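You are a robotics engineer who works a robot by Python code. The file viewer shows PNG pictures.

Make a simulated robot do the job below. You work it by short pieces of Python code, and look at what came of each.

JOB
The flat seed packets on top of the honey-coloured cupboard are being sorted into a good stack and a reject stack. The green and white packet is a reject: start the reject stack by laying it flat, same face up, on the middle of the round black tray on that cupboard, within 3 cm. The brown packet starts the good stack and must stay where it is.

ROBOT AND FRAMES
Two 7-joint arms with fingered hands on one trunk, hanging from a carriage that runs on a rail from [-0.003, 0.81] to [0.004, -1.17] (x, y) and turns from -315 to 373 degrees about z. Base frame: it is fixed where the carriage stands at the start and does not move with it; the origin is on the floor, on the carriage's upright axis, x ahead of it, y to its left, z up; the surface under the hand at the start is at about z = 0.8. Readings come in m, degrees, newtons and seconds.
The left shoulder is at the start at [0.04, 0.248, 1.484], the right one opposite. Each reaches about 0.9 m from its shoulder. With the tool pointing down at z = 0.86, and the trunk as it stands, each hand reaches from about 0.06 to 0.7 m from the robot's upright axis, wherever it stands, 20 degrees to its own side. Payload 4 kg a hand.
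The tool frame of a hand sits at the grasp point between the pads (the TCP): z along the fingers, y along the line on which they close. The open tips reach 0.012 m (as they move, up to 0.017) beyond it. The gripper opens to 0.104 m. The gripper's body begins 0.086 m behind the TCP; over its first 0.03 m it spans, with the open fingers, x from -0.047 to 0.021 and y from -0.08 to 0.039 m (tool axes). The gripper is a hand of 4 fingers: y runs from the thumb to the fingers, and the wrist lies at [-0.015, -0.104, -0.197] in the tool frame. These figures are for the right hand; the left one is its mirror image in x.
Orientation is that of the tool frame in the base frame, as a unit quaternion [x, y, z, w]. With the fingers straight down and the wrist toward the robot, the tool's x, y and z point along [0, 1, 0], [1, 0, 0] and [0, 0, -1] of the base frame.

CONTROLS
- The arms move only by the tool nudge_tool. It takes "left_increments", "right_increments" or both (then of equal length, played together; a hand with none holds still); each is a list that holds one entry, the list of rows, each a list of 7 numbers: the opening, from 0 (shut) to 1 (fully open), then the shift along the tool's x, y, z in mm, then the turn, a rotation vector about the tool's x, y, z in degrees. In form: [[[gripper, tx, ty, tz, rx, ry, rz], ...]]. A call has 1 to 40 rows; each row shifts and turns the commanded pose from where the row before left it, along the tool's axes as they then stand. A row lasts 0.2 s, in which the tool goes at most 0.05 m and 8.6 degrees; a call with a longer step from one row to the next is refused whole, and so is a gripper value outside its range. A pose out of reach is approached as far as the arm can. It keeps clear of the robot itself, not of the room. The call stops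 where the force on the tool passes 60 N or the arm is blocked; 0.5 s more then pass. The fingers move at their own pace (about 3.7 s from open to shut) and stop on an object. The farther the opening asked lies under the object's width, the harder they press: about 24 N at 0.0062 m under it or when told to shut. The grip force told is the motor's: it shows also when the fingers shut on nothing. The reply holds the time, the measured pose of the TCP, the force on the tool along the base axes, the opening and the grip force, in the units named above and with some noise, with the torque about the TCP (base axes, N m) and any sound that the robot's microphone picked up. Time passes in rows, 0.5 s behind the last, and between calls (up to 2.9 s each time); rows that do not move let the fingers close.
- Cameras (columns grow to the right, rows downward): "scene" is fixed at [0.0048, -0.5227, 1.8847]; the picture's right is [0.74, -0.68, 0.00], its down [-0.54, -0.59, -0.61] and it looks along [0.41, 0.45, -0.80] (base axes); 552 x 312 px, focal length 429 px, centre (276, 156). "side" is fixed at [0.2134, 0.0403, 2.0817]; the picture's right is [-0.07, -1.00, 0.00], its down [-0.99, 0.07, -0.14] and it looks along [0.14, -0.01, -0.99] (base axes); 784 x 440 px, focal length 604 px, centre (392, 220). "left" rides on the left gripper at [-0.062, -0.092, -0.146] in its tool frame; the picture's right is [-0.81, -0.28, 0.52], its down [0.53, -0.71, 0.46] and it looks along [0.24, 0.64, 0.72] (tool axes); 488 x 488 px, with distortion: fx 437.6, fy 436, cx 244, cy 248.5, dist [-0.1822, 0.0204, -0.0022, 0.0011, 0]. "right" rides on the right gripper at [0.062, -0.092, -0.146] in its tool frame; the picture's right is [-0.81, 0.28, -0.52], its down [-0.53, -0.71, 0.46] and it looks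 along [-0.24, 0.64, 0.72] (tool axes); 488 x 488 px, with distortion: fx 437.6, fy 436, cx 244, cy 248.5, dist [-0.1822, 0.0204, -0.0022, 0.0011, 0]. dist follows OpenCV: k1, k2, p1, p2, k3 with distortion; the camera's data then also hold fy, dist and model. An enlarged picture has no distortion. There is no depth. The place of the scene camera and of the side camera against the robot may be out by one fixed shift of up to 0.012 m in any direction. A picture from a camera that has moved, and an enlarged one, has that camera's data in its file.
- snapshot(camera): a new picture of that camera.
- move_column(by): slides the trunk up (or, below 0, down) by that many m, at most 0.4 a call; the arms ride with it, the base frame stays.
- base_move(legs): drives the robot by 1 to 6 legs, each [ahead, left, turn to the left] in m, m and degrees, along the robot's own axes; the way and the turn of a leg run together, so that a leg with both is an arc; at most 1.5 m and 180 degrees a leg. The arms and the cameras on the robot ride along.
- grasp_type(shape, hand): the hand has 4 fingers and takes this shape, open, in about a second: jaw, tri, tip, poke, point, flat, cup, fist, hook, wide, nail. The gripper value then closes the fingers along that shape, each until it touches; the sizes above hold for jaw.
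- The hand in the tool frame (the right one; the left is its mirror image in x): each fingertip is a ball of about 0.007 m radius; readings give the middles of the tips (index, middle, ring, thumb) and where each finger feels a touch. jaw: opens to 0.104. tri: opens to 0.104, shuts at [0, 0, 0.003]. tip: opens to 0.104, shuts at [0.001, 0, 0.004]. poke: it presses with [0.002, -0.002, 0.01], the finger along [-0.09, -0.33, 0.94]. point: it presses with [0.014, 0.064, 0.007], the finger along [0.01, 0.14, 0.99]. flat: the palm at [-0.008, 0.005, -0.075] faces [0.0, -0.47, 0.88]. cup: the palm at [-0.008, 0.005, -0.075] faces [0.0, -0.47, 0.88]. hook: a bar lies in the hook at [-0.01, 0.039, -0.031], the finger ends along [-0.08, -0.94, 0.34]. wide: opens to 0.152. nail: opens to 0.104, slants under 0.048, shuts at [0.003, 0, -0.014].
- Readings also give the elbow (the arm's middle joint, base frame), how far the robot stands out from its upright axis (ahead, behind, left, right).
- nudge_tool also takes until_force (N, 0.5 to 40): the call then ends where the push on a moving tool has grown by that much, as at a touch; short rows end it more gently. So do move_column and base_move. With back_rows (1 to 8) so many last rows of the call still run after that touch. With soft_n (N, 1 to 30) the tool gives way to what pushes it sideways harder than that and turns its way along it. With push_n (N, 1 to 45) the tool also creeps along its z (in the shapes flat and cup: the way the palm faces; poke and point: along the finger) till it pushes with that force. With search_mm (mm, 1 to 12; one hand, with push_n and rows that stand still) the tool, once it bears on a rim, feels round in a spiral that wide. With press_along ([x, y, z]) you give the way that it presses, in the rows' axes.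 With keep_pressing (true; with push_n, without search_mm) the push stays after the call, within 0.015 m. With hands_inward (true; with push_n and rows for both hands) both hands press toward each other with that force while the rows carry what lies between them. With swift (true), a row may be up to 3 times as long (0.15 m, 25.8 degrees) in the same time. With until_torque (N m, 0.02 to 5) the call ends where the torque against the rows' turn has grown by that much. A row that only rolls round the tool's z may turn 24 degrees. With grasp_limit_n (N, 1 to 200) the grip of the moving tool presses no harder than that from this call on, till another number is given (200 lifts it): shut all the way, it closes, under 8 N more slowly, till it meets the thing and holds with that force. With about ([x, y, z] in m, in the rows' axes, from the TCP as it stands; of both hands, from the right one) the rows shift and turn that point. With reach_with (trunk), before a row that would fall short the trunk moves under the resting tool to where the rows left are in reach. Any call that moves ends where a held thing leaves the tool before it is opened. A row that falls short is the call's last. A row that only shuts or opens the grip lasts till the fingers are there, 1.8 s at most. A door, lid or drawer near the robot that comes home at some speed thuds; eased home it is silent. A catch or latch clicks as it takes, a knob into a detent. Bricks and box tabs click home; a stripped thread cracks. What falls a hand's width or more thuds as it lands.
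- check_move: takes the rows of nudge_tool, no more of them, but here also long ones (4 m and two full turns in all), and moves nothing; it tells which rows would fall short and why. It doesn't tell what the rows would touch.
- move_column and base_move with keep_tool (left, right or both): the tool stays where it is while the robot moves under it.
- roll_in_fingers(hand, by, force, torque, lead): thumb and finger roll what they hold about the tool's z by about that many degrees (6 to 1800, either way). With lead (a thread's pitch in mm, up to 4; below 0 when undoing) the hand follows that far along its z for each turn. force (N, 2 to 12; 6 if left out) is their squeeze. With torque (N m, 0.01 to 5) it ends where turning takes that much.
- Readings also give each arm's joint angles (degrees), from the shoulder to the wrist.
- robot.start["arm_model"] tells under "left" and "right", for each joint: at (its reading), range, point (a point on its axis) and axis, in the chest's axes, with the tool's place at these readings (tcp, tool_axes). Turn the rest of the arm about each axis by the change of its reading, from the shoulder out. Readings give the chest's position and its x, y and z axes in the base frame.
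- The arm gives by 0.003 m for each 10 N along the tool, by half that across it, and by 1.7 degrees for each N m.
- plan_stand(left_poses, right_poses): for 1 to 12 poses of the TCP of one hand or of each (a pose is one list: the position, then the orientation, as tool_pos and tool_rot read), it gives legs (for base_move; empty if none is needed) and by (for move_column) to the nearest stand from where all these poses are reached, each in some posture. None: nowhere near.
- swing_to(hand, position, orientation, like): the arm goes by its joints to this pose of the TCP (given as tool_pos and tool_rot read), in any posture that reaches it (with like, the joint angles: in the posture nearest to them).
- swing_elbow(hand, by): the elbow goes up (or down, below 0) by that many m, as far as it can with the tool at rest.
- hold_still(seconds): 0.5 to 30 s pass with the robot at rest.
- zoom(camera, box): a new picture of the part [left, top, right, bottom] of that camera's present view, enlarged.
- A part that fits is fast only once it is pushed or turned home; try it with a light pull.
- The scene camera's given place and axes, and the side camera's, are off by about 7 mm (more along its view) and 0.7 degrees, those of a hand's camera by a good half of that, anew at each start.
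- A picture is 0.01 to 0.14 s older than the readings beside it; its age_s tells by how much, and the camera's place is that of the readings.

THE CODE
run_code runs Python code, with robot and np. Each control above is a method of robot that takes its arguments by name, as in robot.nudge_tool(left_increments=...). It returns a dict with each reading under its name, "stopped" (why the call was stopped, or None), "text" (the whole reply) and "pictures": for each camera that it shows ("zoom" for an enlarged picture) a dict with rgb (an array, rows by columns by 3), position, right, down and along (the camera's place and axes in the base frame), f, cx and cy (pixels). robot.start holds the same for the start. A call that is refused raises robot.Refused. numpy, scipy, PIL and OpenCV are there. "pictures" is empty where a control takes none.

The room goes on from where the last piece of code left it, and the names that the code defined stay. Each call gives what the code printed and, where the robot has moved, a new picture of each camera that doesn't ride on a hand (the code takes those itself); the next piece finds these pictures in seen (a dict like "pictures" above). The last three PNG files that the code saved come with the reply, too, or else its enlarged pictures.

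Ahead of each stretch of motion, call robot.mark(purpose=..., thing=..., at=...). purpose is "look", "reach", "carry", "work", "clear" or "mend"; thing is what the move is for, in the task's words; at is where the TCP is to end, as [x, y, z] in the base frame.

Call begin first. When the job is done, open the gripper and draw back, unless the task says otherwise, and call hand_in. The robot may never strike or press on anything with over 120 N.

Request:
begin()

```text
The code runs in /workdir/runs/start0.
time: 0.0
left_tool_pos: [0.3086, 0.237, 1.0695]
left_tool_rot: [0.707, 0.707, 0.0, 0.0]
left_ft_force: [-0.1, -0.1, 0.9]
left_ft_torque: [0.04, 0.01, -0.01]
left_finger_gap: 0.1038
left_grip_force: 0.0
left_shape: jaw
left_fingertips: [[-0.0067, 0.0579, 0.0028], [0.0108, 0.0586, 0.0041], [0.0278, 0.0594, -0.0001], [-0.0005, -0.0592, 0.0027]]
left_joint angles: [-39.1, 25.2, -5.2, 143.4, 0.8, -66.0, 25.3]
left_elbow: [-0.1251, 0.3849, 1.2384]
right_tool_pos: [0.4471, -0.1057, 1.0524]
right_tool_rot: [0.707, 0.707, 0.001, -0.001]
right_ft_force: [0.3, -0.3, -0.5]
right_ft_torque: [0.0, 0.0, 0.0]
right_finger_gap: 0.1036
right_grip_force: 0.0
right_shape: jaw
right_fingertips: [[0.0058, 0.0584, 0.0031], [-0.0115, 0.0583, 0.0045], [-0.0284, 0.0591, 0.0002], [0.0002, -0.0594, 0.0018]]
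right_joint angles: [19.6, 35.3, -54.6, 117.5, 4.4, -78.9, 60.9]
right_elbow: [0.1489, -0.4143, 1.2269]
trunk travel left (down, up): [-0.606, 0.157]
robot x, y, heading: [0.0021, 0.0005, 0.0]
stands out: [0.523, 0.197, 0.454, 0.494]
chest position: [0.0008, -0.0006, 1.4833]
chest axes: [[1.0, 0.0, 0.0], [0.0, 1.0, 0.0], [0.0, 0.0, 1.0]]
at 0 s; pictures: scene, side
```

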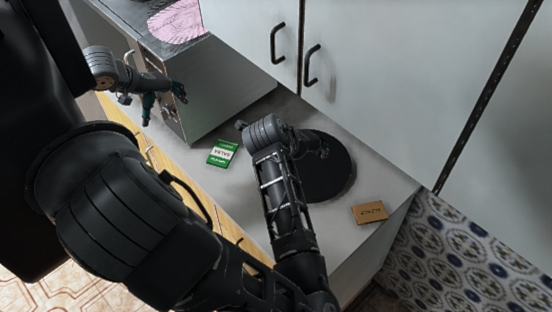

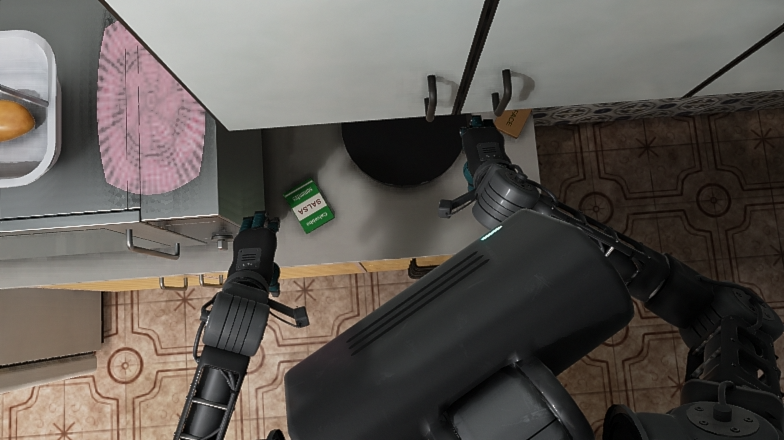

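```python
from PIL import Image
import json
print(robot.start.keys())
print(robot.start['arm_model'])
for k,p in robot.start['pictures'].items():
    print(k,{a:b for a,b in p.items() if a!='rgb'})
Z={}
def zoom(cam,box,name):
    r=robot.zoom(camera=cam,box=box)
    p=r['pictures']['zoom']; Z[name]=p
    Image.fromarray(p['rgb']).save(name+'.png')
    print(name,p['rgb'].shape,{a:b for a,b in p.items() if a!='rgb'})
    return p
zoom('side',[250,155,370,275],'side_pk')
zoom('scene',[185,120,265,190],'scene_pk')
zoom('scene',[260,110,430,250],'scene_tray')
```

```text
dict_keys(['stopped', 'text', 'time', 'left_tool_pos', 'left_tool_rot', 'left_ft_force', 'left_ft_torque', 'left_finger_gap', 'left_grip_force', 'left_shape', 'left_fingertips', 'left_joint angles', 'left_elbow', 'right_tool_pos', 'right_tool_rot', 'right_ft_force', 'right_ft_torque', 'right_finger_gap', 'right_grip_force', 'right_shape', 'right_fingertips', 'right_joint angles', 'right_elbow', 'trunk travel left (down, up)', 'robot x, y, heading', 'stands out', 'chest position', 'chest axes', 'pictures', 'arm_model'])
{'left': {'at': [-39.08, 25.16, -5.23, 143.39, 0.84, -65.97, 25.31], 'range': [[-66.0, 170.0], [-23.0, 147.0], [-147.0, 147.0], [2.0, 144.0], [-164.0, 164.0], [-115.0, 115.0], [-172.0, 172.0]], 'point': [[0.04, 0.1765, 0.0], [0.04, 0.2483, 0.0], [-0.0155, 0.2897, -0.0684], [-0.1221, 0.3837, -0.2482], [-0.0124, 0.3455, -0.258], [0.2038, 0.2522, -0.217], [0.2369, 0.2522, -0.2609]], 'axis': [[0.0, -1.0, 0.0], [0.7762, 0.0, -0.6304], [0.5706, -0.4252, 0.7026], [-0.3376, -0.9013, -0.2713], [-0.9045, 0.3905, -0.1717], [-0.3414, -0.904, -0.2574], [-0.6019, 0.0, 0.7986]], 'slides': [False, False, False, False, False, False, False], 'tcp': [0.3083, 0.2372, -0.4142], 'tool_axes': [[0.0, 1.0, 0.0001],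 [1.0, 0.0, 0.0001], [0.0001, 0.0001, -1.0]]}, 'right': {'at': [19.62, 35.32, -54.62, 117.5, 4.45, -78.88, 60.86], 'range': [[-66.0, 170.0], [-23.0, 147.0], [-147.0, 147.0], [2.0, 144.0], [-164.0, 164.0], [-115.0, 115.0], [-172.0, 172.0]], 'point': [[0.04, -0.1765, 0.0], [0.04, -0.2483, 0.0], [0.0667, -0.3045, -0.0748], [0.1505, -0.4154, -0.257], [0.224, -0.3253, -0.2665], [0.343, -0.1205, -0.2346], [0.3761, -0.1205, -0.2785]], 'axis': [[0.0, -1.0, 0.0], [-0.9419, 0.0, -0.3358], [0.274, -0.5781, -0.7686], [0.6555, -0.4725, 0.5891], [0.4977, 0.857, 0.1335], [0.6976, -0.487, 0.5255], [0.6017, 0.0001, -0.7987]], 'slides': [False, False, False, False, False, False, False], 'tcp': [0.4474, -0.1055, -0.4319], 'tool_axes': [[0.0, 1.0, 0.0001], [1.0, 0.0, -0.0001], [-0.0001, 0.0001, -1.0]]}}
scene {'position': array([ 0.0048, -0.5227,  1.8847]), 'right': array([ 0.7356, -0.6774,  0.    ]), 'down': array([-0.539 , -0.5853, -0.6057]), 'along': array([ 0.4103,  0.4456, -0.7957]), 'f': 428.6, 'cx': 276.0, 'cy': 156.0, 'age_s': 0.121}
right {'position': array([ 0.3535, -0.0425,  1.1989]), 'right': array([ 0.2764, -0.8104,  0.5167]), 'down': array([-0.7134, -0.5332, -0.4546]), 'along': array([ 0.6439, -0.2429, -0.7255]), 'f': 437.6, 'cx': 244.0, 'cy': 248.5, 'fy': 436.0, 'dist': array([-0.1822,  0.0204, -0.0022,  0.0011,  0.    ]), 'model': 'radial', 'age_s': 0.126}
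left {'position': array([0.2156, 0.1752, 1.2173]), 'right': array([-0.2748, -0.811 , -0.5167]), 'down': array([-0.7124,  0.5325, -0.4569]), 'along': array([ 0.6457,  0.2426, -0.7241]), 'f': 437.6, 'cx': 244.0, 'cy': 248.5, 'fy': 436.0, 'dist': array([-0.1822,  0.0204, -0.0022,  0.0011,  0.    ]), 'model': 'radial', 'age_s': 0.126}
side {'position': array([0.2134, 0.0403, 2.0817]), 'right': array([-0.0659, -0.9978,  0.    ]), 'down': array([-0.9881,  0.0652, -0.1394]), 'along': array([ 0.1391, -0.0092, -0.9902]), 'f': 604.4, 'cx': 392.0, 'cy': 220.0, 'age_s': 0.108}
side_pk (440, 784, 3) {'position': array([0.2134, 0.0403, 2.0817]), 'right': array([-0.0659, -0.9978,  0.    ]), 'down': array([-0.9881,  0.0652, -0.1394]), 'along': array([ 0.1391, -0.0092, -0.9902]), 'f': 2216.3, 'cx': 692.7, 'cy': 238.3, 'age_s': 0.108}
scene_pk (312, 552, 3) {'position': array([ 0.0048, -0.5227,  1.8847]), 'right': array([ 0.7356, -0.6774,  0.    ]), 'down': array([-0.539 , -0.5853, -0.6057]), 'along': array([ 0.4103,  0.4456, -0.7957]), 'f': 1910.4, 'cx': 503.3, 'cy': 160.5, 'age_s': 0.121}
scene_tray (312, 552, 3) {'position': array([ 0.0048, -0.5227,  1.8847]), 'right': array([ 0.7356, -0.6774,  0.    ]), 'down': array([-0.539 , -0.5853, -0.6057]), 'along': array([ 0.4103,  0.4456, -0.7957]), 'f': 955.2, 'cx': 122.2, 'cy': 102.5, 'age_s': 0.121}
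at 0 s; pictures: side_pk.png, scene_pk.png, scene_tray.png
```

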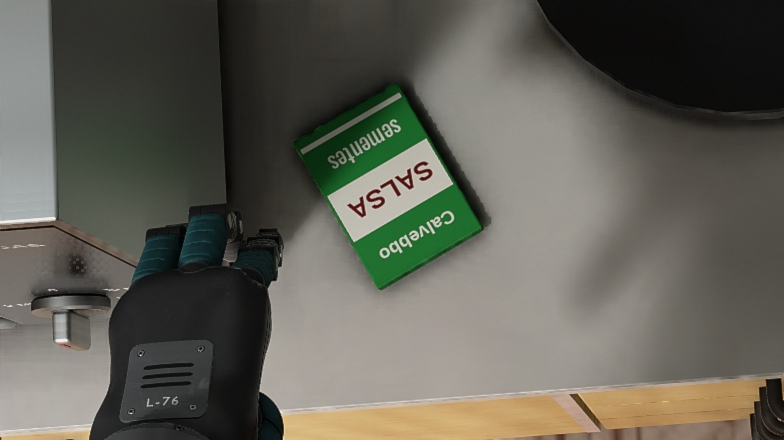

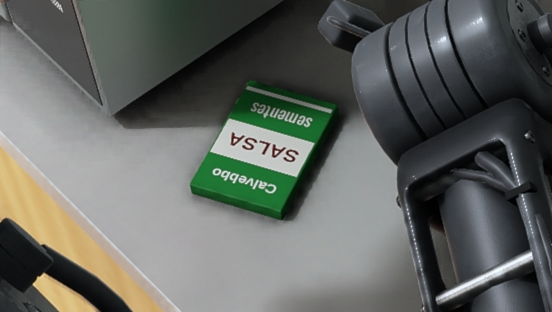

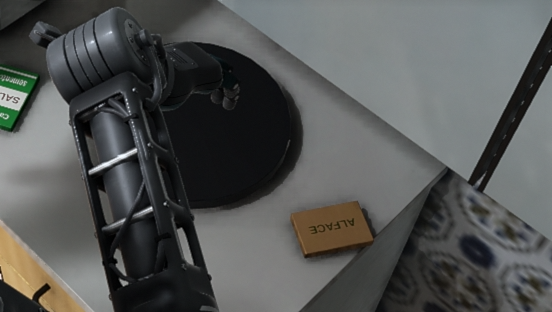

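```python
S={}
def snap(cam,name):
    r=robot.snapshot(camera=cam)
    p=r['pictures'][cam]; Z[name]=p
    Image.fromarray(p['rgb']).resize((p['rgb'].shape[1]*2,p['rgb'].shape[0]*2),Image.LANCZOS).save(name+'.png')
    print(name,p['rgb'].shape,{a:b for a,b in p.items() if a!='rgb'})
    return p
snap('left','L0'); snap('right','R0')
zoom('scene',[198,134,248,174],'scene_pk2')
Image.fromarray(Z['scene_pk2']['rgb']).resize((1104,624),Image.LANCZOS).save('scene_pk2.png')
```

```text
L0 (488, 488, 3) {'position': array([0.2156, 0.1752, 1.2173]), 'right': array([-0.2748, -0.811 , -0.5167]), 'down': array([-0.7124,  0.5325, -0.4569]), 'along': array([ 0.6457,  0.2426, -0.7241]), 'f': 437.6, 'cx': 244.0, 'cy': 248.5, 'fy': 436.0, 'dist': array([-0.1822,  0.0204, -0.0022,  0.0011,  0.    ]), 'model': 'radial', 'age_s': 0.126}
R0 (488, 488, 3) {'position': array([ 0.3535, -0.0425,  1.1989]), 'right': array([ 0.2764, -0.8104,  0.5167]), 'down': array([-0.7134, -0.5332, -0.4546]), 'along': array([ 0.6439, -0.2429, -0.7255]), 'f': 437.6, 'cx': 244.0, 'cy': 248.5, 'fy': 436.0, 'dist': array([-0.1822,  0.0204, -0.0022,  0.0011,  0.    ]), 'model': 'radial', 'age_s': 0.126}
scene_pk2 (312, 552, 3) {'position': array([ 0.0048, -0.5227,  1.8847]), 'right': array([ 0.7356, -0.6774,  0.    ]), 'down': array([-0.539 , -0.5853, -0.6057]), 'along': array([ 0.4103,  0.4456, -0.7957]), 'f': 3343.1, 'cx': 689.4, 'cy': 171.6, 'age_s': 0.121}
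at 0 s; pictures: L0.png, R0.png, scene_pk2.png
```

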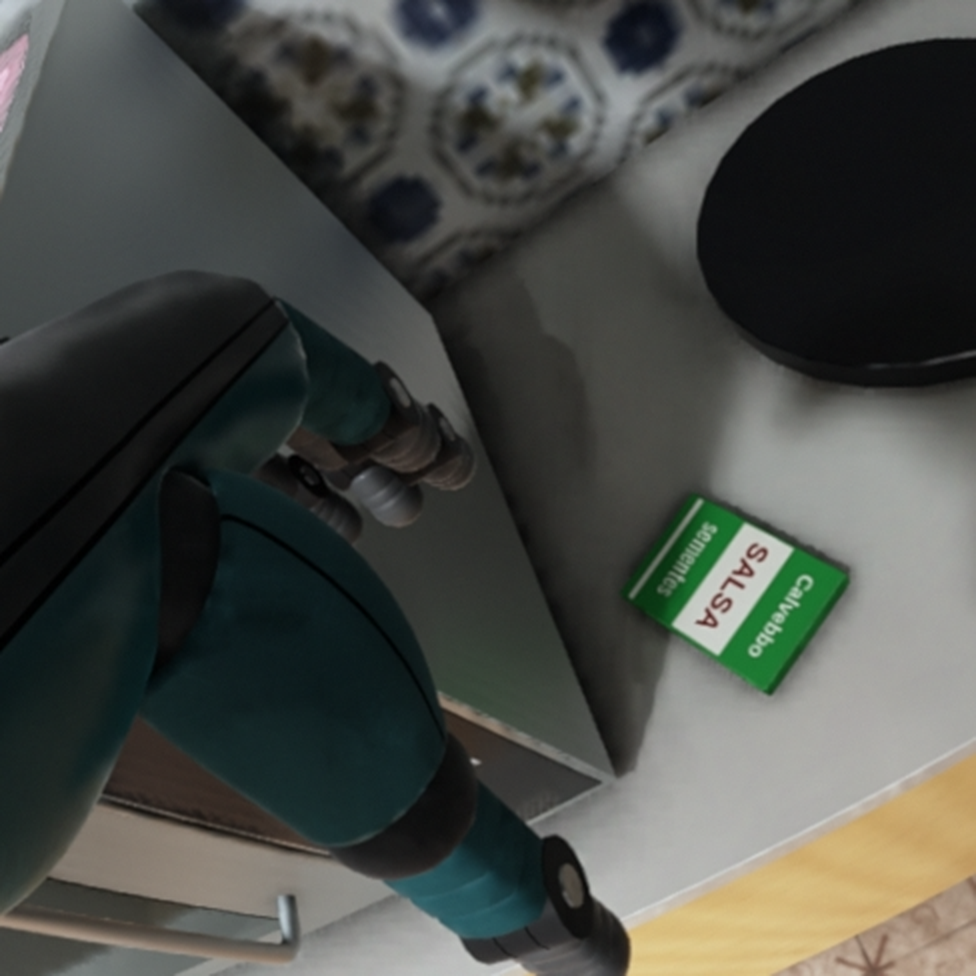

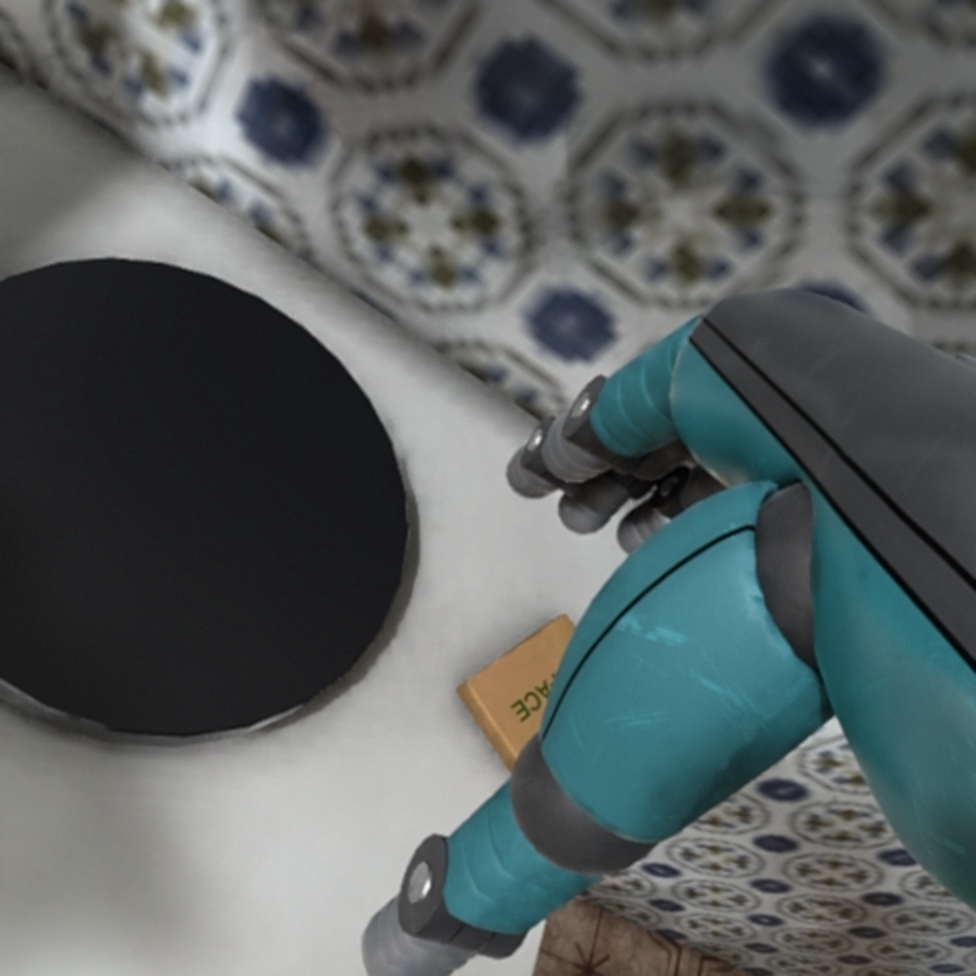

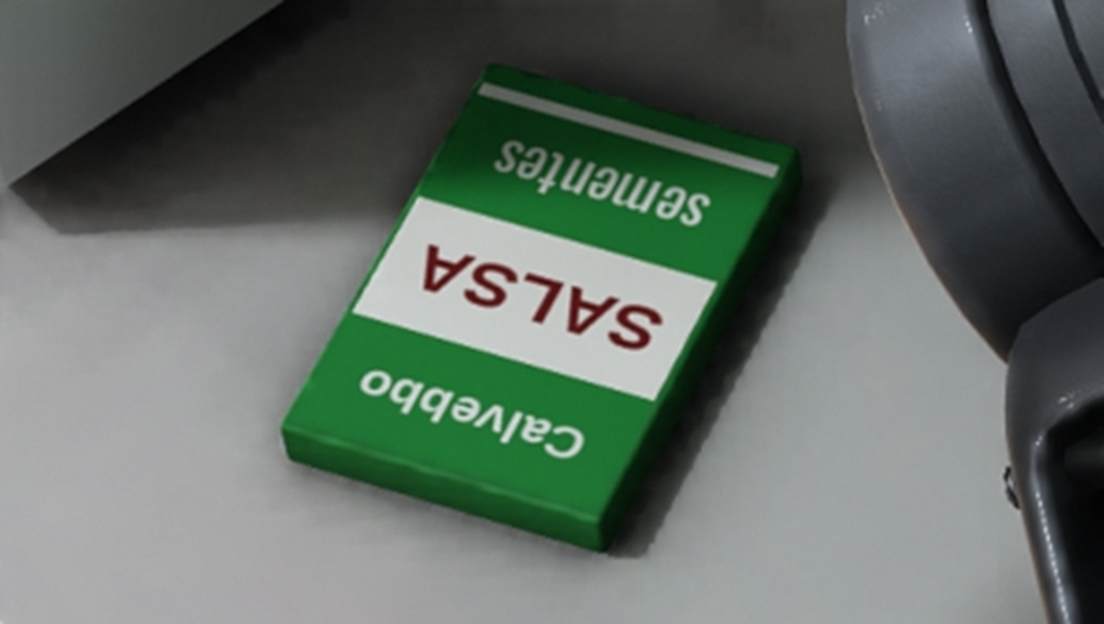

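```python
def up(name,k=2):
    a=Z[name]['rgb']; Image.fromarray(a).resize((a.shape[1]*k,a.shape[0]*k),Image.LANCZOS).save(name+'.png')
zoom('left',[300,230,436,366],'L_pk'); up('L_pk')
zoom('side',[272,170,345,243],'side_pk2'); up('side_pk2')
zoom('side',[330,95,545,215],'side_tray'); up('side_tray')
```

```text
L_pk (488, 488, 3) {'position': array([0.2156, 0.1752, 1.2173]), 'right': array([-0.2748, -0.811 , -0.5167]), 'down': array([-0.7124,  0.5325, -0.4569]), 'along': array([ 0.6457,  0.2426, -0.7241]), 'f': 1459.5, 'cx': -187.4, 'cy': 67.7, 'age_s': 0.126}
side_pk2 (440, 784, 3) {'position': array([0.2134, 0.0403, 2.0817]), 'right': array([-0.0659, -0.9978,  0.    ]), 'down': array([-0.9881,  0.0652, -0.1394]), 'along': array([ 0.1391, -0.0092, -0.9902]), 'f': 3643.2, 'cx': 895.3, 'cy': 301.4, 'age_s': 0.108}
side_tray (440, 784, 3) {'position': array([0.2134, 0.0403, 2.0817]), 'right': array([-0.0659, -0.9978,  0.    ]), 'down': array([-0.9881,  0.0652, -0.1394]), 'along': array([ 0.1391, -0.0092, -0.9902]), 'f': 2204.1, 'cx': 226.1, 'cy': 457.0, 'age_s': 0.108}
at 0 s; pictures: L_pk.png, side_pk2.png, side_tray.png
```

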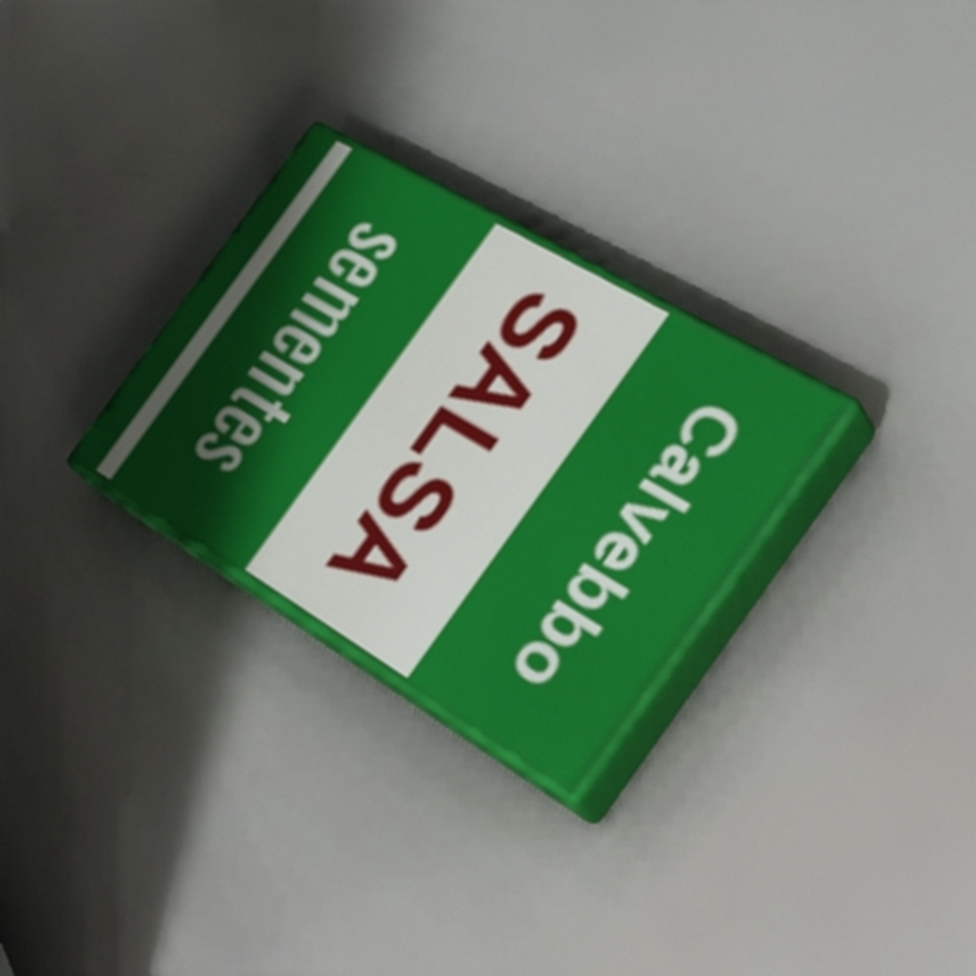

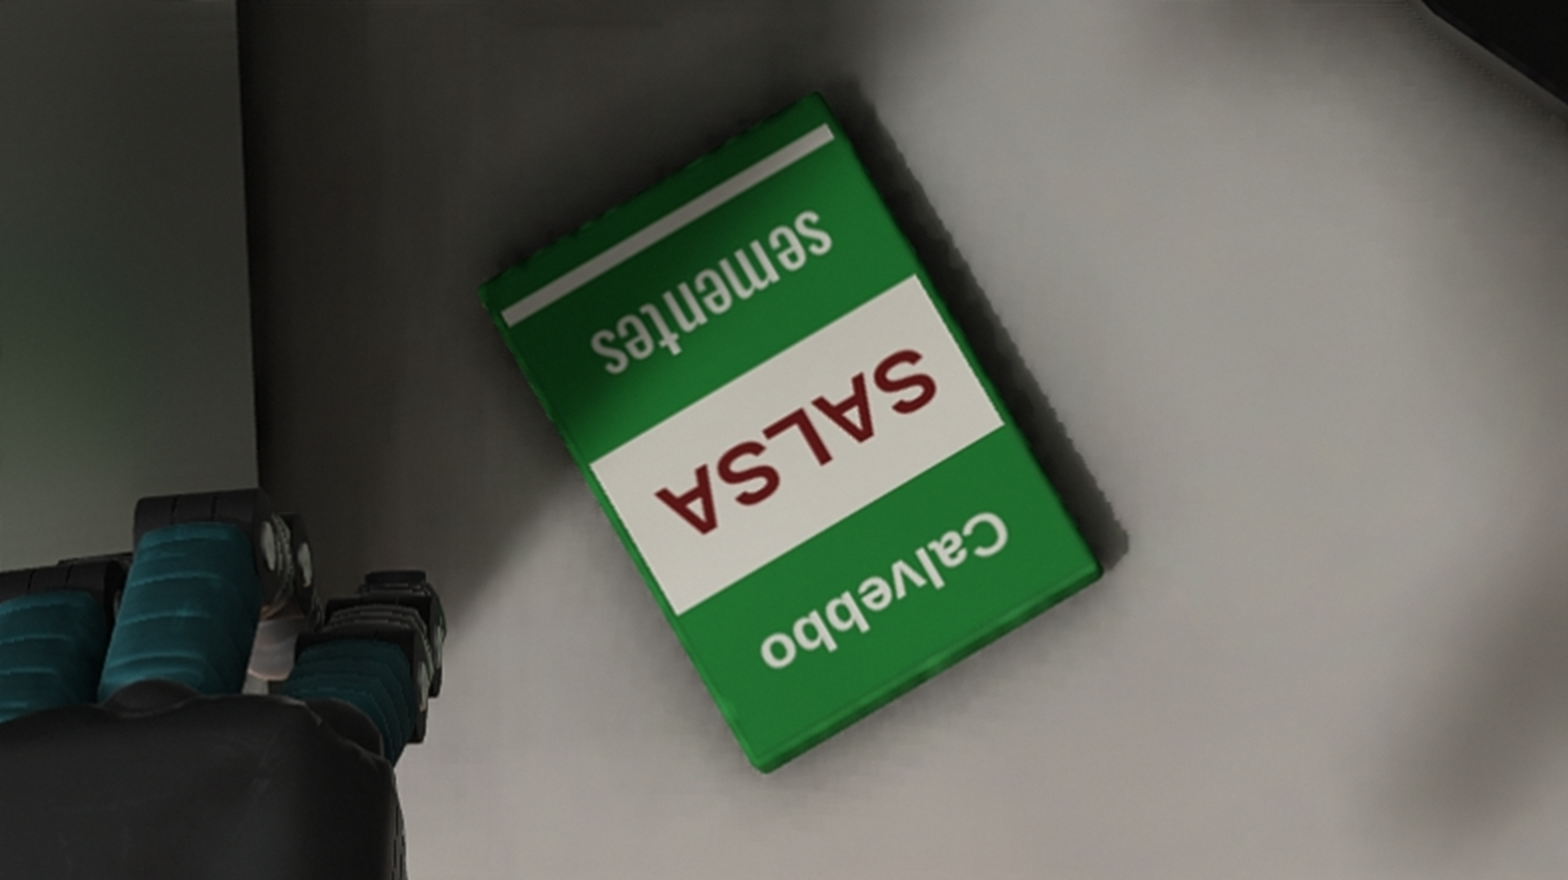

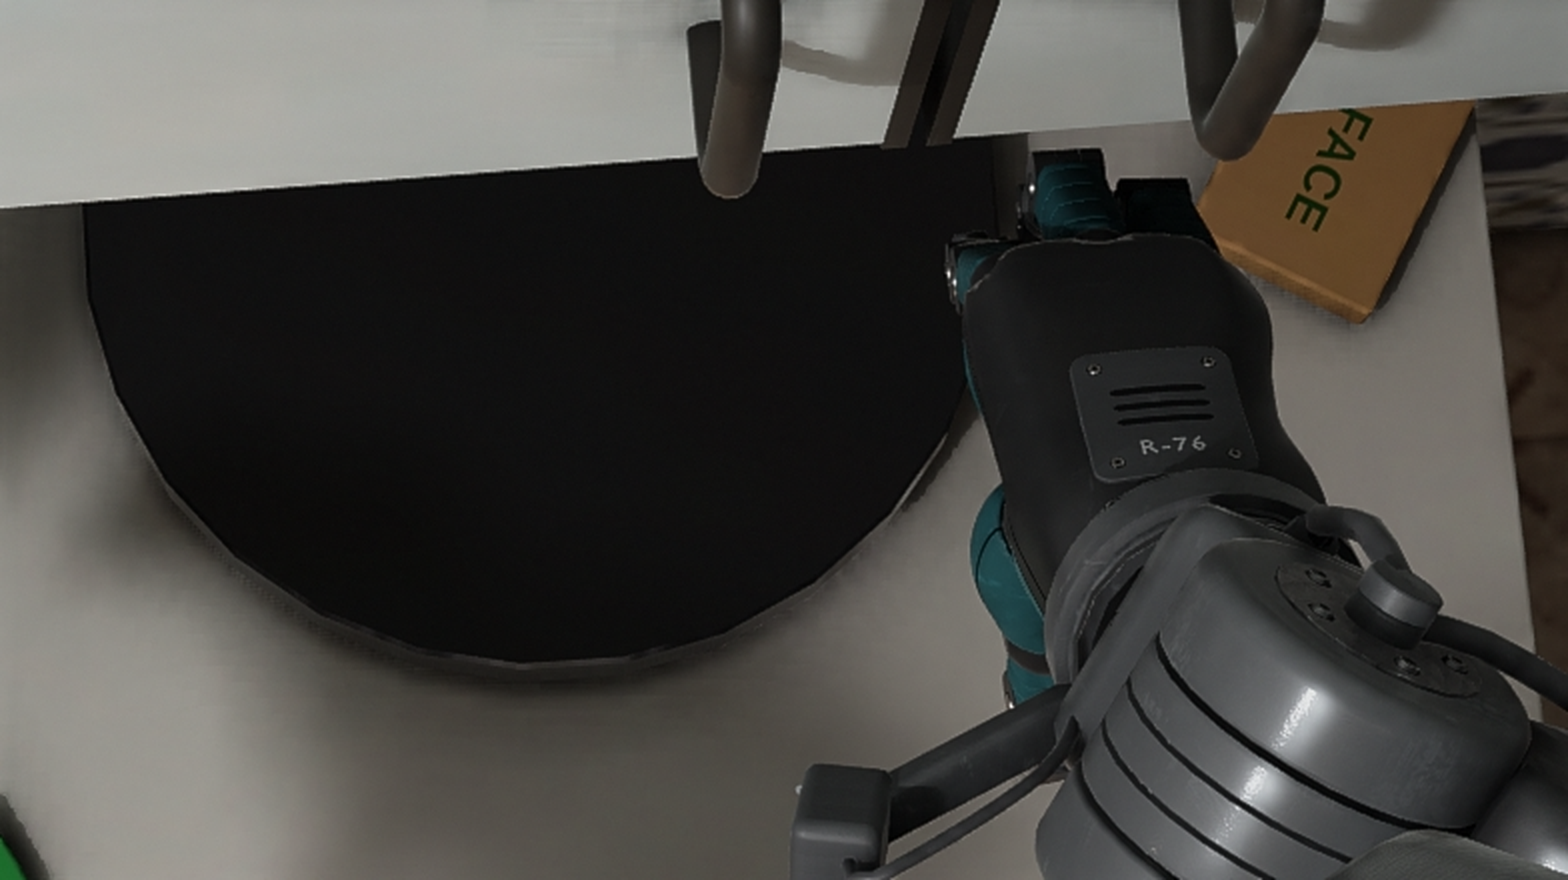

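```python
import cv2
from scipy.spatial.transform import Rotation as Rot, Slerp
from scipy.optimize import least_squares
np.set_printoptions(precision=4,suppress=True)
def ray(p,u,v,k=1):
    u=u/k; v=v/k
    if 'dist' in p:
        K=np.array([[p['f'],0,p['cx']],[0,p['fy'],p['cy']],[0,0,1]])
        x,y=cv2.undistortPointsIter(np.array([[[u,v]]],float),K,np.array(p['dist']),None,None,(3,100,1e-9))[0,0]
    else:
        x=(u-p['cx'])/p['f']; y=(v-p['cy'])/p['f']
    d=p['along']+x*p['right']+y*p['down']
    return np.array(p['position']),d/np.linalg.norm(d)
def tri(rs):
    A=np.zeros((3,3));b=np.zeros(3)
    for o,d in rs:
        M=np.eye(3)-np.outer(d,d);A+=M;b+=M@o
    X=np.linalg.solve(A,b)
    return X,[float(np.round(np.linalg.norm(np.cross(X-o,d)),4)) for o,d in rs]
def onz(p,u,v,z,k=1):
    o,d=ray(p,u,v,k); return o+d*(z-o[2])/d[2]
def proj(p,X):
    X=np.atleast_2d(X)-p['position']
    z=X@p['along'];x=X@p['right']/z;y=X@p['down']/z
    if 'dist' in p:
        k1,k2,p1,p2,k3=p['dist'];r2=x*x+y*y;s=1+k1*r2+k2*r2*r2
        x,y=x*s+2*p1*x*y+p2*(r2+2*x*x),y*s+p1*(r2+2*y*y)+2*p2*x*y
        return np.c_[p['f']*x+p['cx'],p['fy']*y+p['cy']]
    return np.c_[p['f']*x+p['cx'],p['f']*y+p['cy']]
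band={'L_pk':[(496,223),(669,314),(409,678),(245,569)],
'side_pk2':[(916,274),(1004,424),(678,615),(590,464)],
'scene_pk2':[(716,283),(655,401),(352,312),(419,196)]}
for i in range(4):
    rs={n:ray(Z[n],*band[n][i],2) for n in band}
    print(i,tri(list(rs.values())))
    print('   L+scene',tri([rs['L_pk'],rs['scene_pk2']]),'side+scene',tri([rs['side_pk2'],rs['scene_pk2']]),'L+side',tri([rs['L_pk'],rs['side_pk2']]))
for z in (0.80,0.81,0.82):
  for n in band:
    P=np.array([onz(Z[n],*q,z,2) for q in band[n]])
    d=P[3]-P[0]+P[2]-P[1]
    print(z,n,P.mean(0),np.linalg.norm(P-np.roll(P,1,0),axis=1),np.degrees(np.arctan2(d[1],d[0])))
```

```text
0 (array([0.4644, 0.1807, 0.8111]), [0.0026, 0.0037, 0.005])
   L+scene (array([0.4695, 0.1836, 0.8049]), [0.0028, 0.0028]) side+scene (array([0.4627, 0.177 , 0.819 ]), [0.0037, 0.0037]) L+side (array([0.4609, 0.1809, 0.8129]), [0.0019, 0.0019])
1 (array([0.4367, 0.1667, 0.8098]), [0.0027, 0.0038, 0.0053])
   L+scene (array([0.4414, 0.1692, 0.804 ]), [0.0031, 0.0031]) side+scene (array([0.4353, 0.1629, 0.8179]), [0.0039, 0.0039]) L+side (array([0.4336, 0.167 , 0.8107]), [0.0019, 0.0019])
2 (array([0.4059, 0.2258, 0.8106]), [0.003, 0.0036, 0.0049])
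   L+scene (array([0.411 , 0.2299, 0.8026]), [0.0029, 0.0029]) side+scene (array([0.405 , 0.2218, 0.8176]), [0.0035, 0.0035]) L+side (array([0.4023, 0.2258, 0.8141]), [0.0021, 0.0021])
3 (array([0.4339, 0.24  , 0.8115]), [0.003, 0.0037, 0.005])
   L+scene (array([0.4401, 0.2447, 0.8023]), [0.0026, 0.0026]) side+scene (array([0.4328, 0.2359, 0.8184]), [0.0037, 0.0037]) L+side (array([0.4297, 0.2396, 0.8162]), [0.002, 0.002])
0.8 L_pk [0.4392 0.2064 0.8   ] [0.0687 0.0326 0.0685 0.0328] 116.77140156157745
0.8 side_pk2 [0.4336 0.2031 0.8   ] [0.067  0.0316 0.0669 0.0316] 117.13073793513409
0.8 scene_pk2 [0.4449 0.2106 0.8   ] [0.067  0.032  0.0674 0.0323] 117.54144663957696
0.81 L_pk [0.4339 0.2057 0.81  ] [0.0671 0.0319 0.0669 0.032 ] 116.77140156157745
0.81 side_pk2 [0.4319 0.2019 0.81  ] [0.0665 0.0314 0.0664 0.0314] 117.13073793513408
0.81 scene_pk2 [0.4408 0.2038 0.81  ] [0.0663 0.0317 0.0668 0.032 ] 117.54144663957703
0.82 L_pk [0.4285 0.2049 0.82  ] [0.0654 0.0311 0.0652 0.0312] 116.77140156157749
0.82 side_pk2 [0.4302 0.2006 0.82  ] [0.0659 0.0311 0.0658 0.0312] 117.13073793513405
0.82 scene_pk2 [0.4368 0.1971 0.82  ] [0.0657 0.0314 0.0662 0.0317] 117.54144663957703
at 0 s; pictures: none, as the robot has not moved
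```

```python
zt=0.811
top=[(316,121),(858,400),(578,798),(66,460)]
P=np.array([onz(Z['L_pk'],*q,zt,2) for q in top]); print(P,P.mean(0),np.linalg.norm(P-np.roll(P,1,0),axis=1))
def drop(p,X,uv,k):
    o,d=ray(p,*uv,k); t=np.dot(X[:2]-o[:2],d[:2])/np.dot(d[:2],d[:2]); return X[2]-(o+t*d)[2]
print('thick L',drop(Z['L_pk'],P[1],(876,432),2),drop(Z['L_pk'],P[2],(598,825),2))
for a,b in [((282,428),(289,461)),((601,520),(605,553))]:
    X=onz(Z['scene_pk2'],*a,zt,2); print(X,drop(Z['scene_pk2'],X,b,2))
# tray outline
def circ(P):
    f=least_squares(lambda c:np.hypot(P[:,0]-c[0],P[:,1]-c[1])-c[2],[*P[:,:2].mean(0),.1]); return f.x,np.abs(f.fun).max()
T={'R0':[(0,280),(110,258),(200,274),(300,325),(380,420),(408,520),(390,610),(330,685),(250,727),(170,735),(80,720),(0,678)],
'L0':[(970,39),(880,48),(800,82),(730,148),(698,230),(712,295),(770,345),(860,366),(930,365),(970,357)],
'side_tray':[(84,210),(90,300),(118,394),(168,484),(235,556),(322,614),(420,650),(522,664),(628,658),(724,634),(815,582),(893,513),(946,432),(995,220)],
'scene_tray':[(200,42),(240,53),(275,82),(291,125),(282,162),(255,189),(215,205)]}
for z in (0.80,0.81,0.82,0.83):
    for n in T:
        print(z,n,circ(np.array([onz(Z[n],*q,z,1 if n=='scene_tray' else 2) for q in T[n]])))
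sd=robot.start['pictures']['side']; sc=robot.start['pictures']['scene']
print('oven foot front',onz(Z['L0'],612,778,0.8,2),onz(Z['scene_pk'],113,116,0.8),'back',onz(Z['L0'],432,314,0.8,2))
print('oven top front corner',tri([ray(sd,219,214),ray(sc,163,61)]))
print('wall cupboard lower left corner',tri([ray(sd,229,130),ray(sc,206,29)]))
print('wall cupboard gap bottom',tri([ray(sd,456,114),ray(sc,299,96)]))
print('front edge',onz(sd,281,267,0.8),onz(sd,450,255,0.8))
Image.fromarray(sc['rgb']).resize((1656,936),Image.LANCZOS).save('sc.png')
Image.fromarray(sd['rgb']).resize((1568,880),Image.LANCZOS).save('sd.png')
zoom('left',[340,100,488,220],'L_tray'); 
a=Z['L_tray']['rgb'].astype(float); Image.fromarray((255*(a/255)**0.5).astype(np.uint8)).resize((976,976)).save('L_tray.png')
```

```text
[[0.4968 0.1983 0.811 ]
 [0.4077 0.1539 0.811 ]
 [0.3764 0.2155 0.811 ]
 [0.4657 0.2606 0.811 ]] [0.4366 0.2071 0.811 ] [0.0696 0.0996 0.0691 0.1001]
thick L 0.011909810995713865 0.01177212300063979
[0.3828 0.2114 0.811 ] 0.01113147436657913
[0.4155 0.1505 0.811 ] 0.011175708343641011
0.8 R0 (array([ 0.6024, -0.0072,  0.1397]), np.float64(0.001412859128312155))
0.8 L0 (array([ 0.6164, -0.0219,  0.1446]), np.float64(0.002424495273315369))
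0.8 side_tray (array([ 0.602 , -0.0119,  0.1373]), np.float64(0.001134678632224162))
0.8 scene_tray (array([0.6135, 0.0012, 0.1447]), np.float64(0.0010994834564039269))
0.81 R0 (array([ 0.5961, -0.0081,  0.1362]), np.float64(0.0013774402480454806))
0.81 L0 (array([ 0.6068, -0.0172,  0.1411]), np.float64(0.002366395698957996))
0.81 side_tray (array([ 0.5989, -0.0115,  0.1362]), np.float64(0.0011258257127072235))
0.81 scene_tray (array([ 0.6078, -0.0036,  0.1434]), np.float64(0.0010893471601961524))
0.82 R0 (array([ 0.5899, -0.009 ,  0.1327]), np.float64(0.001342021368010482))
0.82 L0 (array([ 0.5972, -0.0125,  0.1376]), np.float64(0.002308296122857101))
0.82 side_tray (array([ 0.5959, -0.0111,  0.1351]), np.float64(0.0011169727940463225))
0.82 scene_tray (array([ 0.6022, -0.0085,  0.142 ]), np.float64(0.0010792108690827473))
0.83 R0 (array([ 0.5836, -0.0099,  0.1292]), np.float64(0.0013066024883129912))
0.83 L0 (array([ 0.5876, -0.0078,  0.1342]), np.float64(0.002250196546407096))
0.83 side_tray (array([ 0.5929, -0.0107,  0.134 ]), np.float64(0.0011081198743030651))
0.83 scene_tray (array([ 0.5966, -0.0133,  0.1407]), np.float64(0.0010690745785663647))
oven foot front [0.3782 0.3074 0.8   ] [0.3831 0.3067 0.8   ] back [0.7874 0.3033 0.8   ]
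oven top front corner (array([0.3688, 0.2952, 1.1672]), [0.0003, 0.0003])
wall cupboard lower left corner (array([0.485 , 0.2609, 1.2233]), [0.0026, 0.0026])
wall cupboard gap bottom (array([ 0.484 , -0.0718,  1.2328]), [0.0023, 0.0023])
front edge [0.3086 0.2696 0.8   ] [ 0.3104 -0.0896  0.8   ]
L_tray (488, 488, 3) {'position': array([0.2156, 0.1752, 1.2173]), 'right': array([-0.2748, -0.811 , -0.5167]), 'down': array([-0.7124,  0.5325, -0.4569]), 'along': array([ 0.6457,  0.2426, -0.7241]), 'f': 1261.0, 'cx': -279.1, 'cy': 519.2, 'age_s': 0.126}
at 0 s; pictures: sc.png, sd.png, L_tray.png
```

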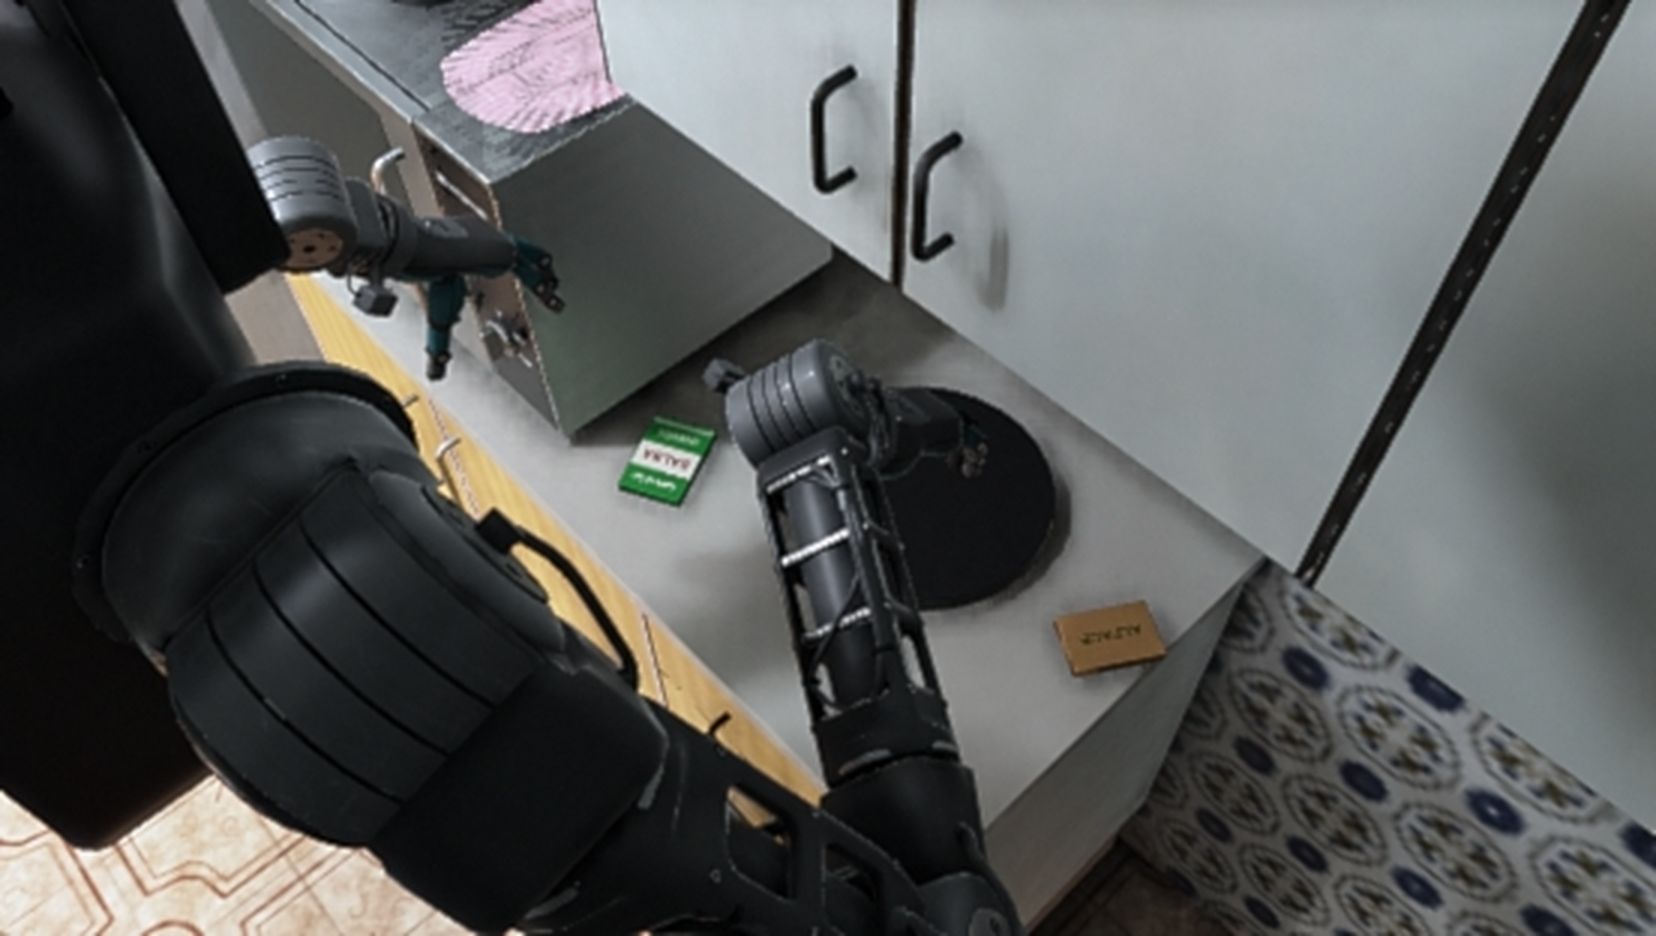

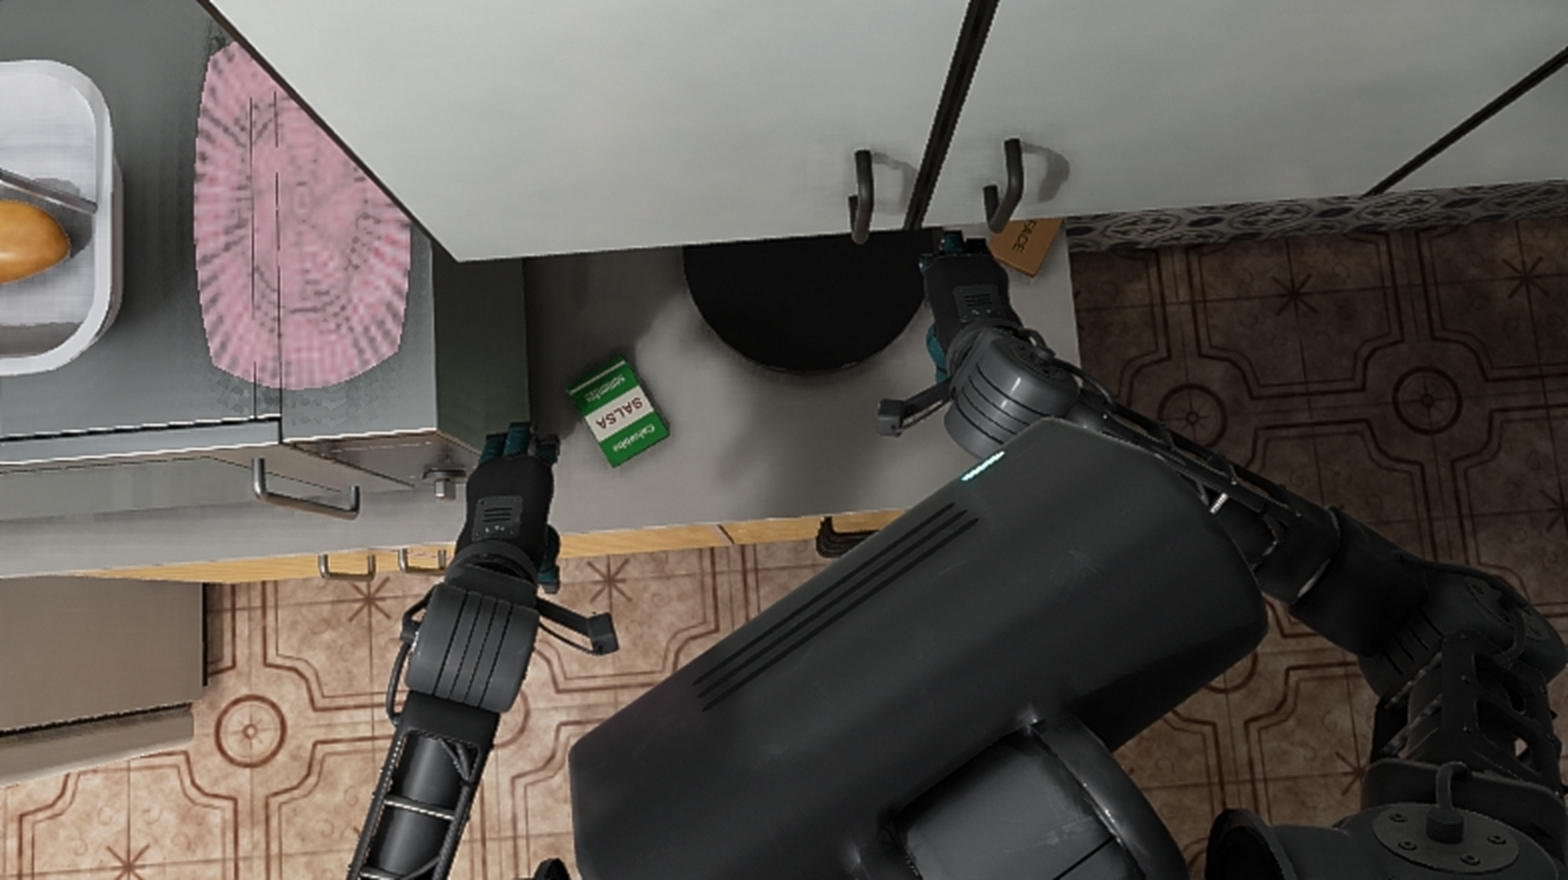

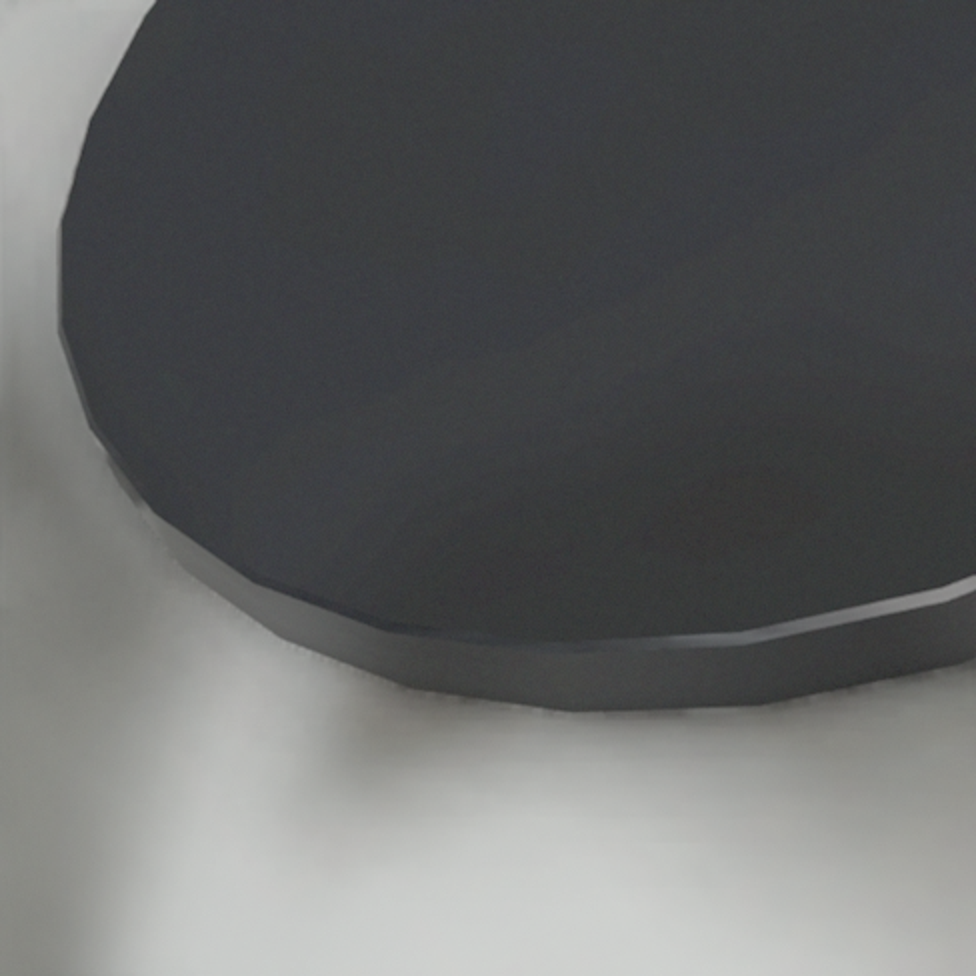

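```python
zoom('scene',[120,65,200,135],'lh'); up('lh')
zoom('right',[160,340,300,488],'rth'); 
X=onz(Z['L_tray'],562,645,0.819,2); print('tray thick',drop(Z['L_tray'],X,(572,711),2))
def Ryaw(psi):
    return Rot.from_euler('z',psi,degrees=True)*Rot.from_matrix(np.array([[0,1,0],[1,0,0],[0,0,-1.]]))
def rows_from(p0,R0,poses,grips):
    rows=[];p=np.array(p0,float);R=R0
    for (q,Q),g in zip(poses,grips):
        t=R.inv().apply(np.array(q)-p)*1000; rv=(R.inv()*Q).as_rotvec(degrees=True)
        rows.append([float(g),*map(float,t),*map(float,rv)]); p=np.array(q,float);R=Q
    return rows
pL=np.array(robot.start['left_tool_pos']);RL=Rot.from_quat(robot.start['left_tool_rot'])
G=np.array([0.435,0.205,0.815]); TC=np.array([0.595,-0.010,0.835])
for yaw,yaw2 in ((27,-25),(117,-25),(117,0)):
    poses=[(G+[0,0,0.06],Ryaw(yaw)),(G,Ryaw(yaw)),(G+[0,0,0.06],Ryaw(yaw)),(TC+[0,0,0.04],Ryaw(yaw2)),(TC,Ryaw(yaw2))]
    r=robot.check_move(left_increments=[rows_from(pL,RL,poses,[1]*5)])
    print(yaw,yaw2,r['text'])
    print(robot.plan_stand(left_poses=[[*map(float,p),*map(float,R.as_quat())] for p,R in poses])['text'])
```

```text
lh (312, 552, 3) {'position': array([ 0.0048, -0.5227,  1.8847]), 'right': array([ 0.7356, -0.6774,  0.    ]), 'down': array([-0.539 , -0.5853, -0.6057]), 'along': array([ 0.4103,  0.4456, -0.7957]), 'f': 1910.4, 'cx': 793.0, 'cy': 405.6, 'age_s': 0.121}
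rth (488, 488, 3) {'position': array([ 0.3535, -0.0425,  1.1989]), 'right': array([ 0.2764, -0.8104,  0.5167]), 'down': array([-0.7134, -0.5332, -0.4546]), 'along': array([ 0.6439, -0.2429, -0.7255]), 'f': 1281.2, 'cx': 289.2, 'cy': -271.5, 'age_s': 0.126}
tray thick 0.020162332822860618
27 -25 every row is in reach
left fingertips at the last pose, as now bent (base frame): [[0.645, -0.04, 0.832], [0.653, -0.025, 0.831], [0.661, -0.01, 0.835], [0.541, 0.015, 0.833]]
legs: []
by: -0.3
117 -25 every row is in reach
left fingertips at the last pose, as now bent (base frame): [[0.645, -0.04, 0.832], [0.653, -0.025, 0.831], [0.661, -0.01, 0.835], [0.541, 0.015, 0.833]]
legs: []
by: -0.3
117 0 left hand would fall short: row 5 (row 5: the arm is stretched; short by 0.006 m and 0.0 degrees; the last pose is in reach with the trunk moved by -0.1 m; with reach_with the robot looks for a place from which the rows are in reach)
left fingertips at the last pose, as now bent (base frame): [[0.653, -0.016, 0.832], [0.654, 0.001, 0.831], [0.655, 0.018, 0.835], [0.536, -0.01, 0.833]]
legs: []
by: -0.3
at 0 s; pictures: scene, side, lh.png, rth.png
```

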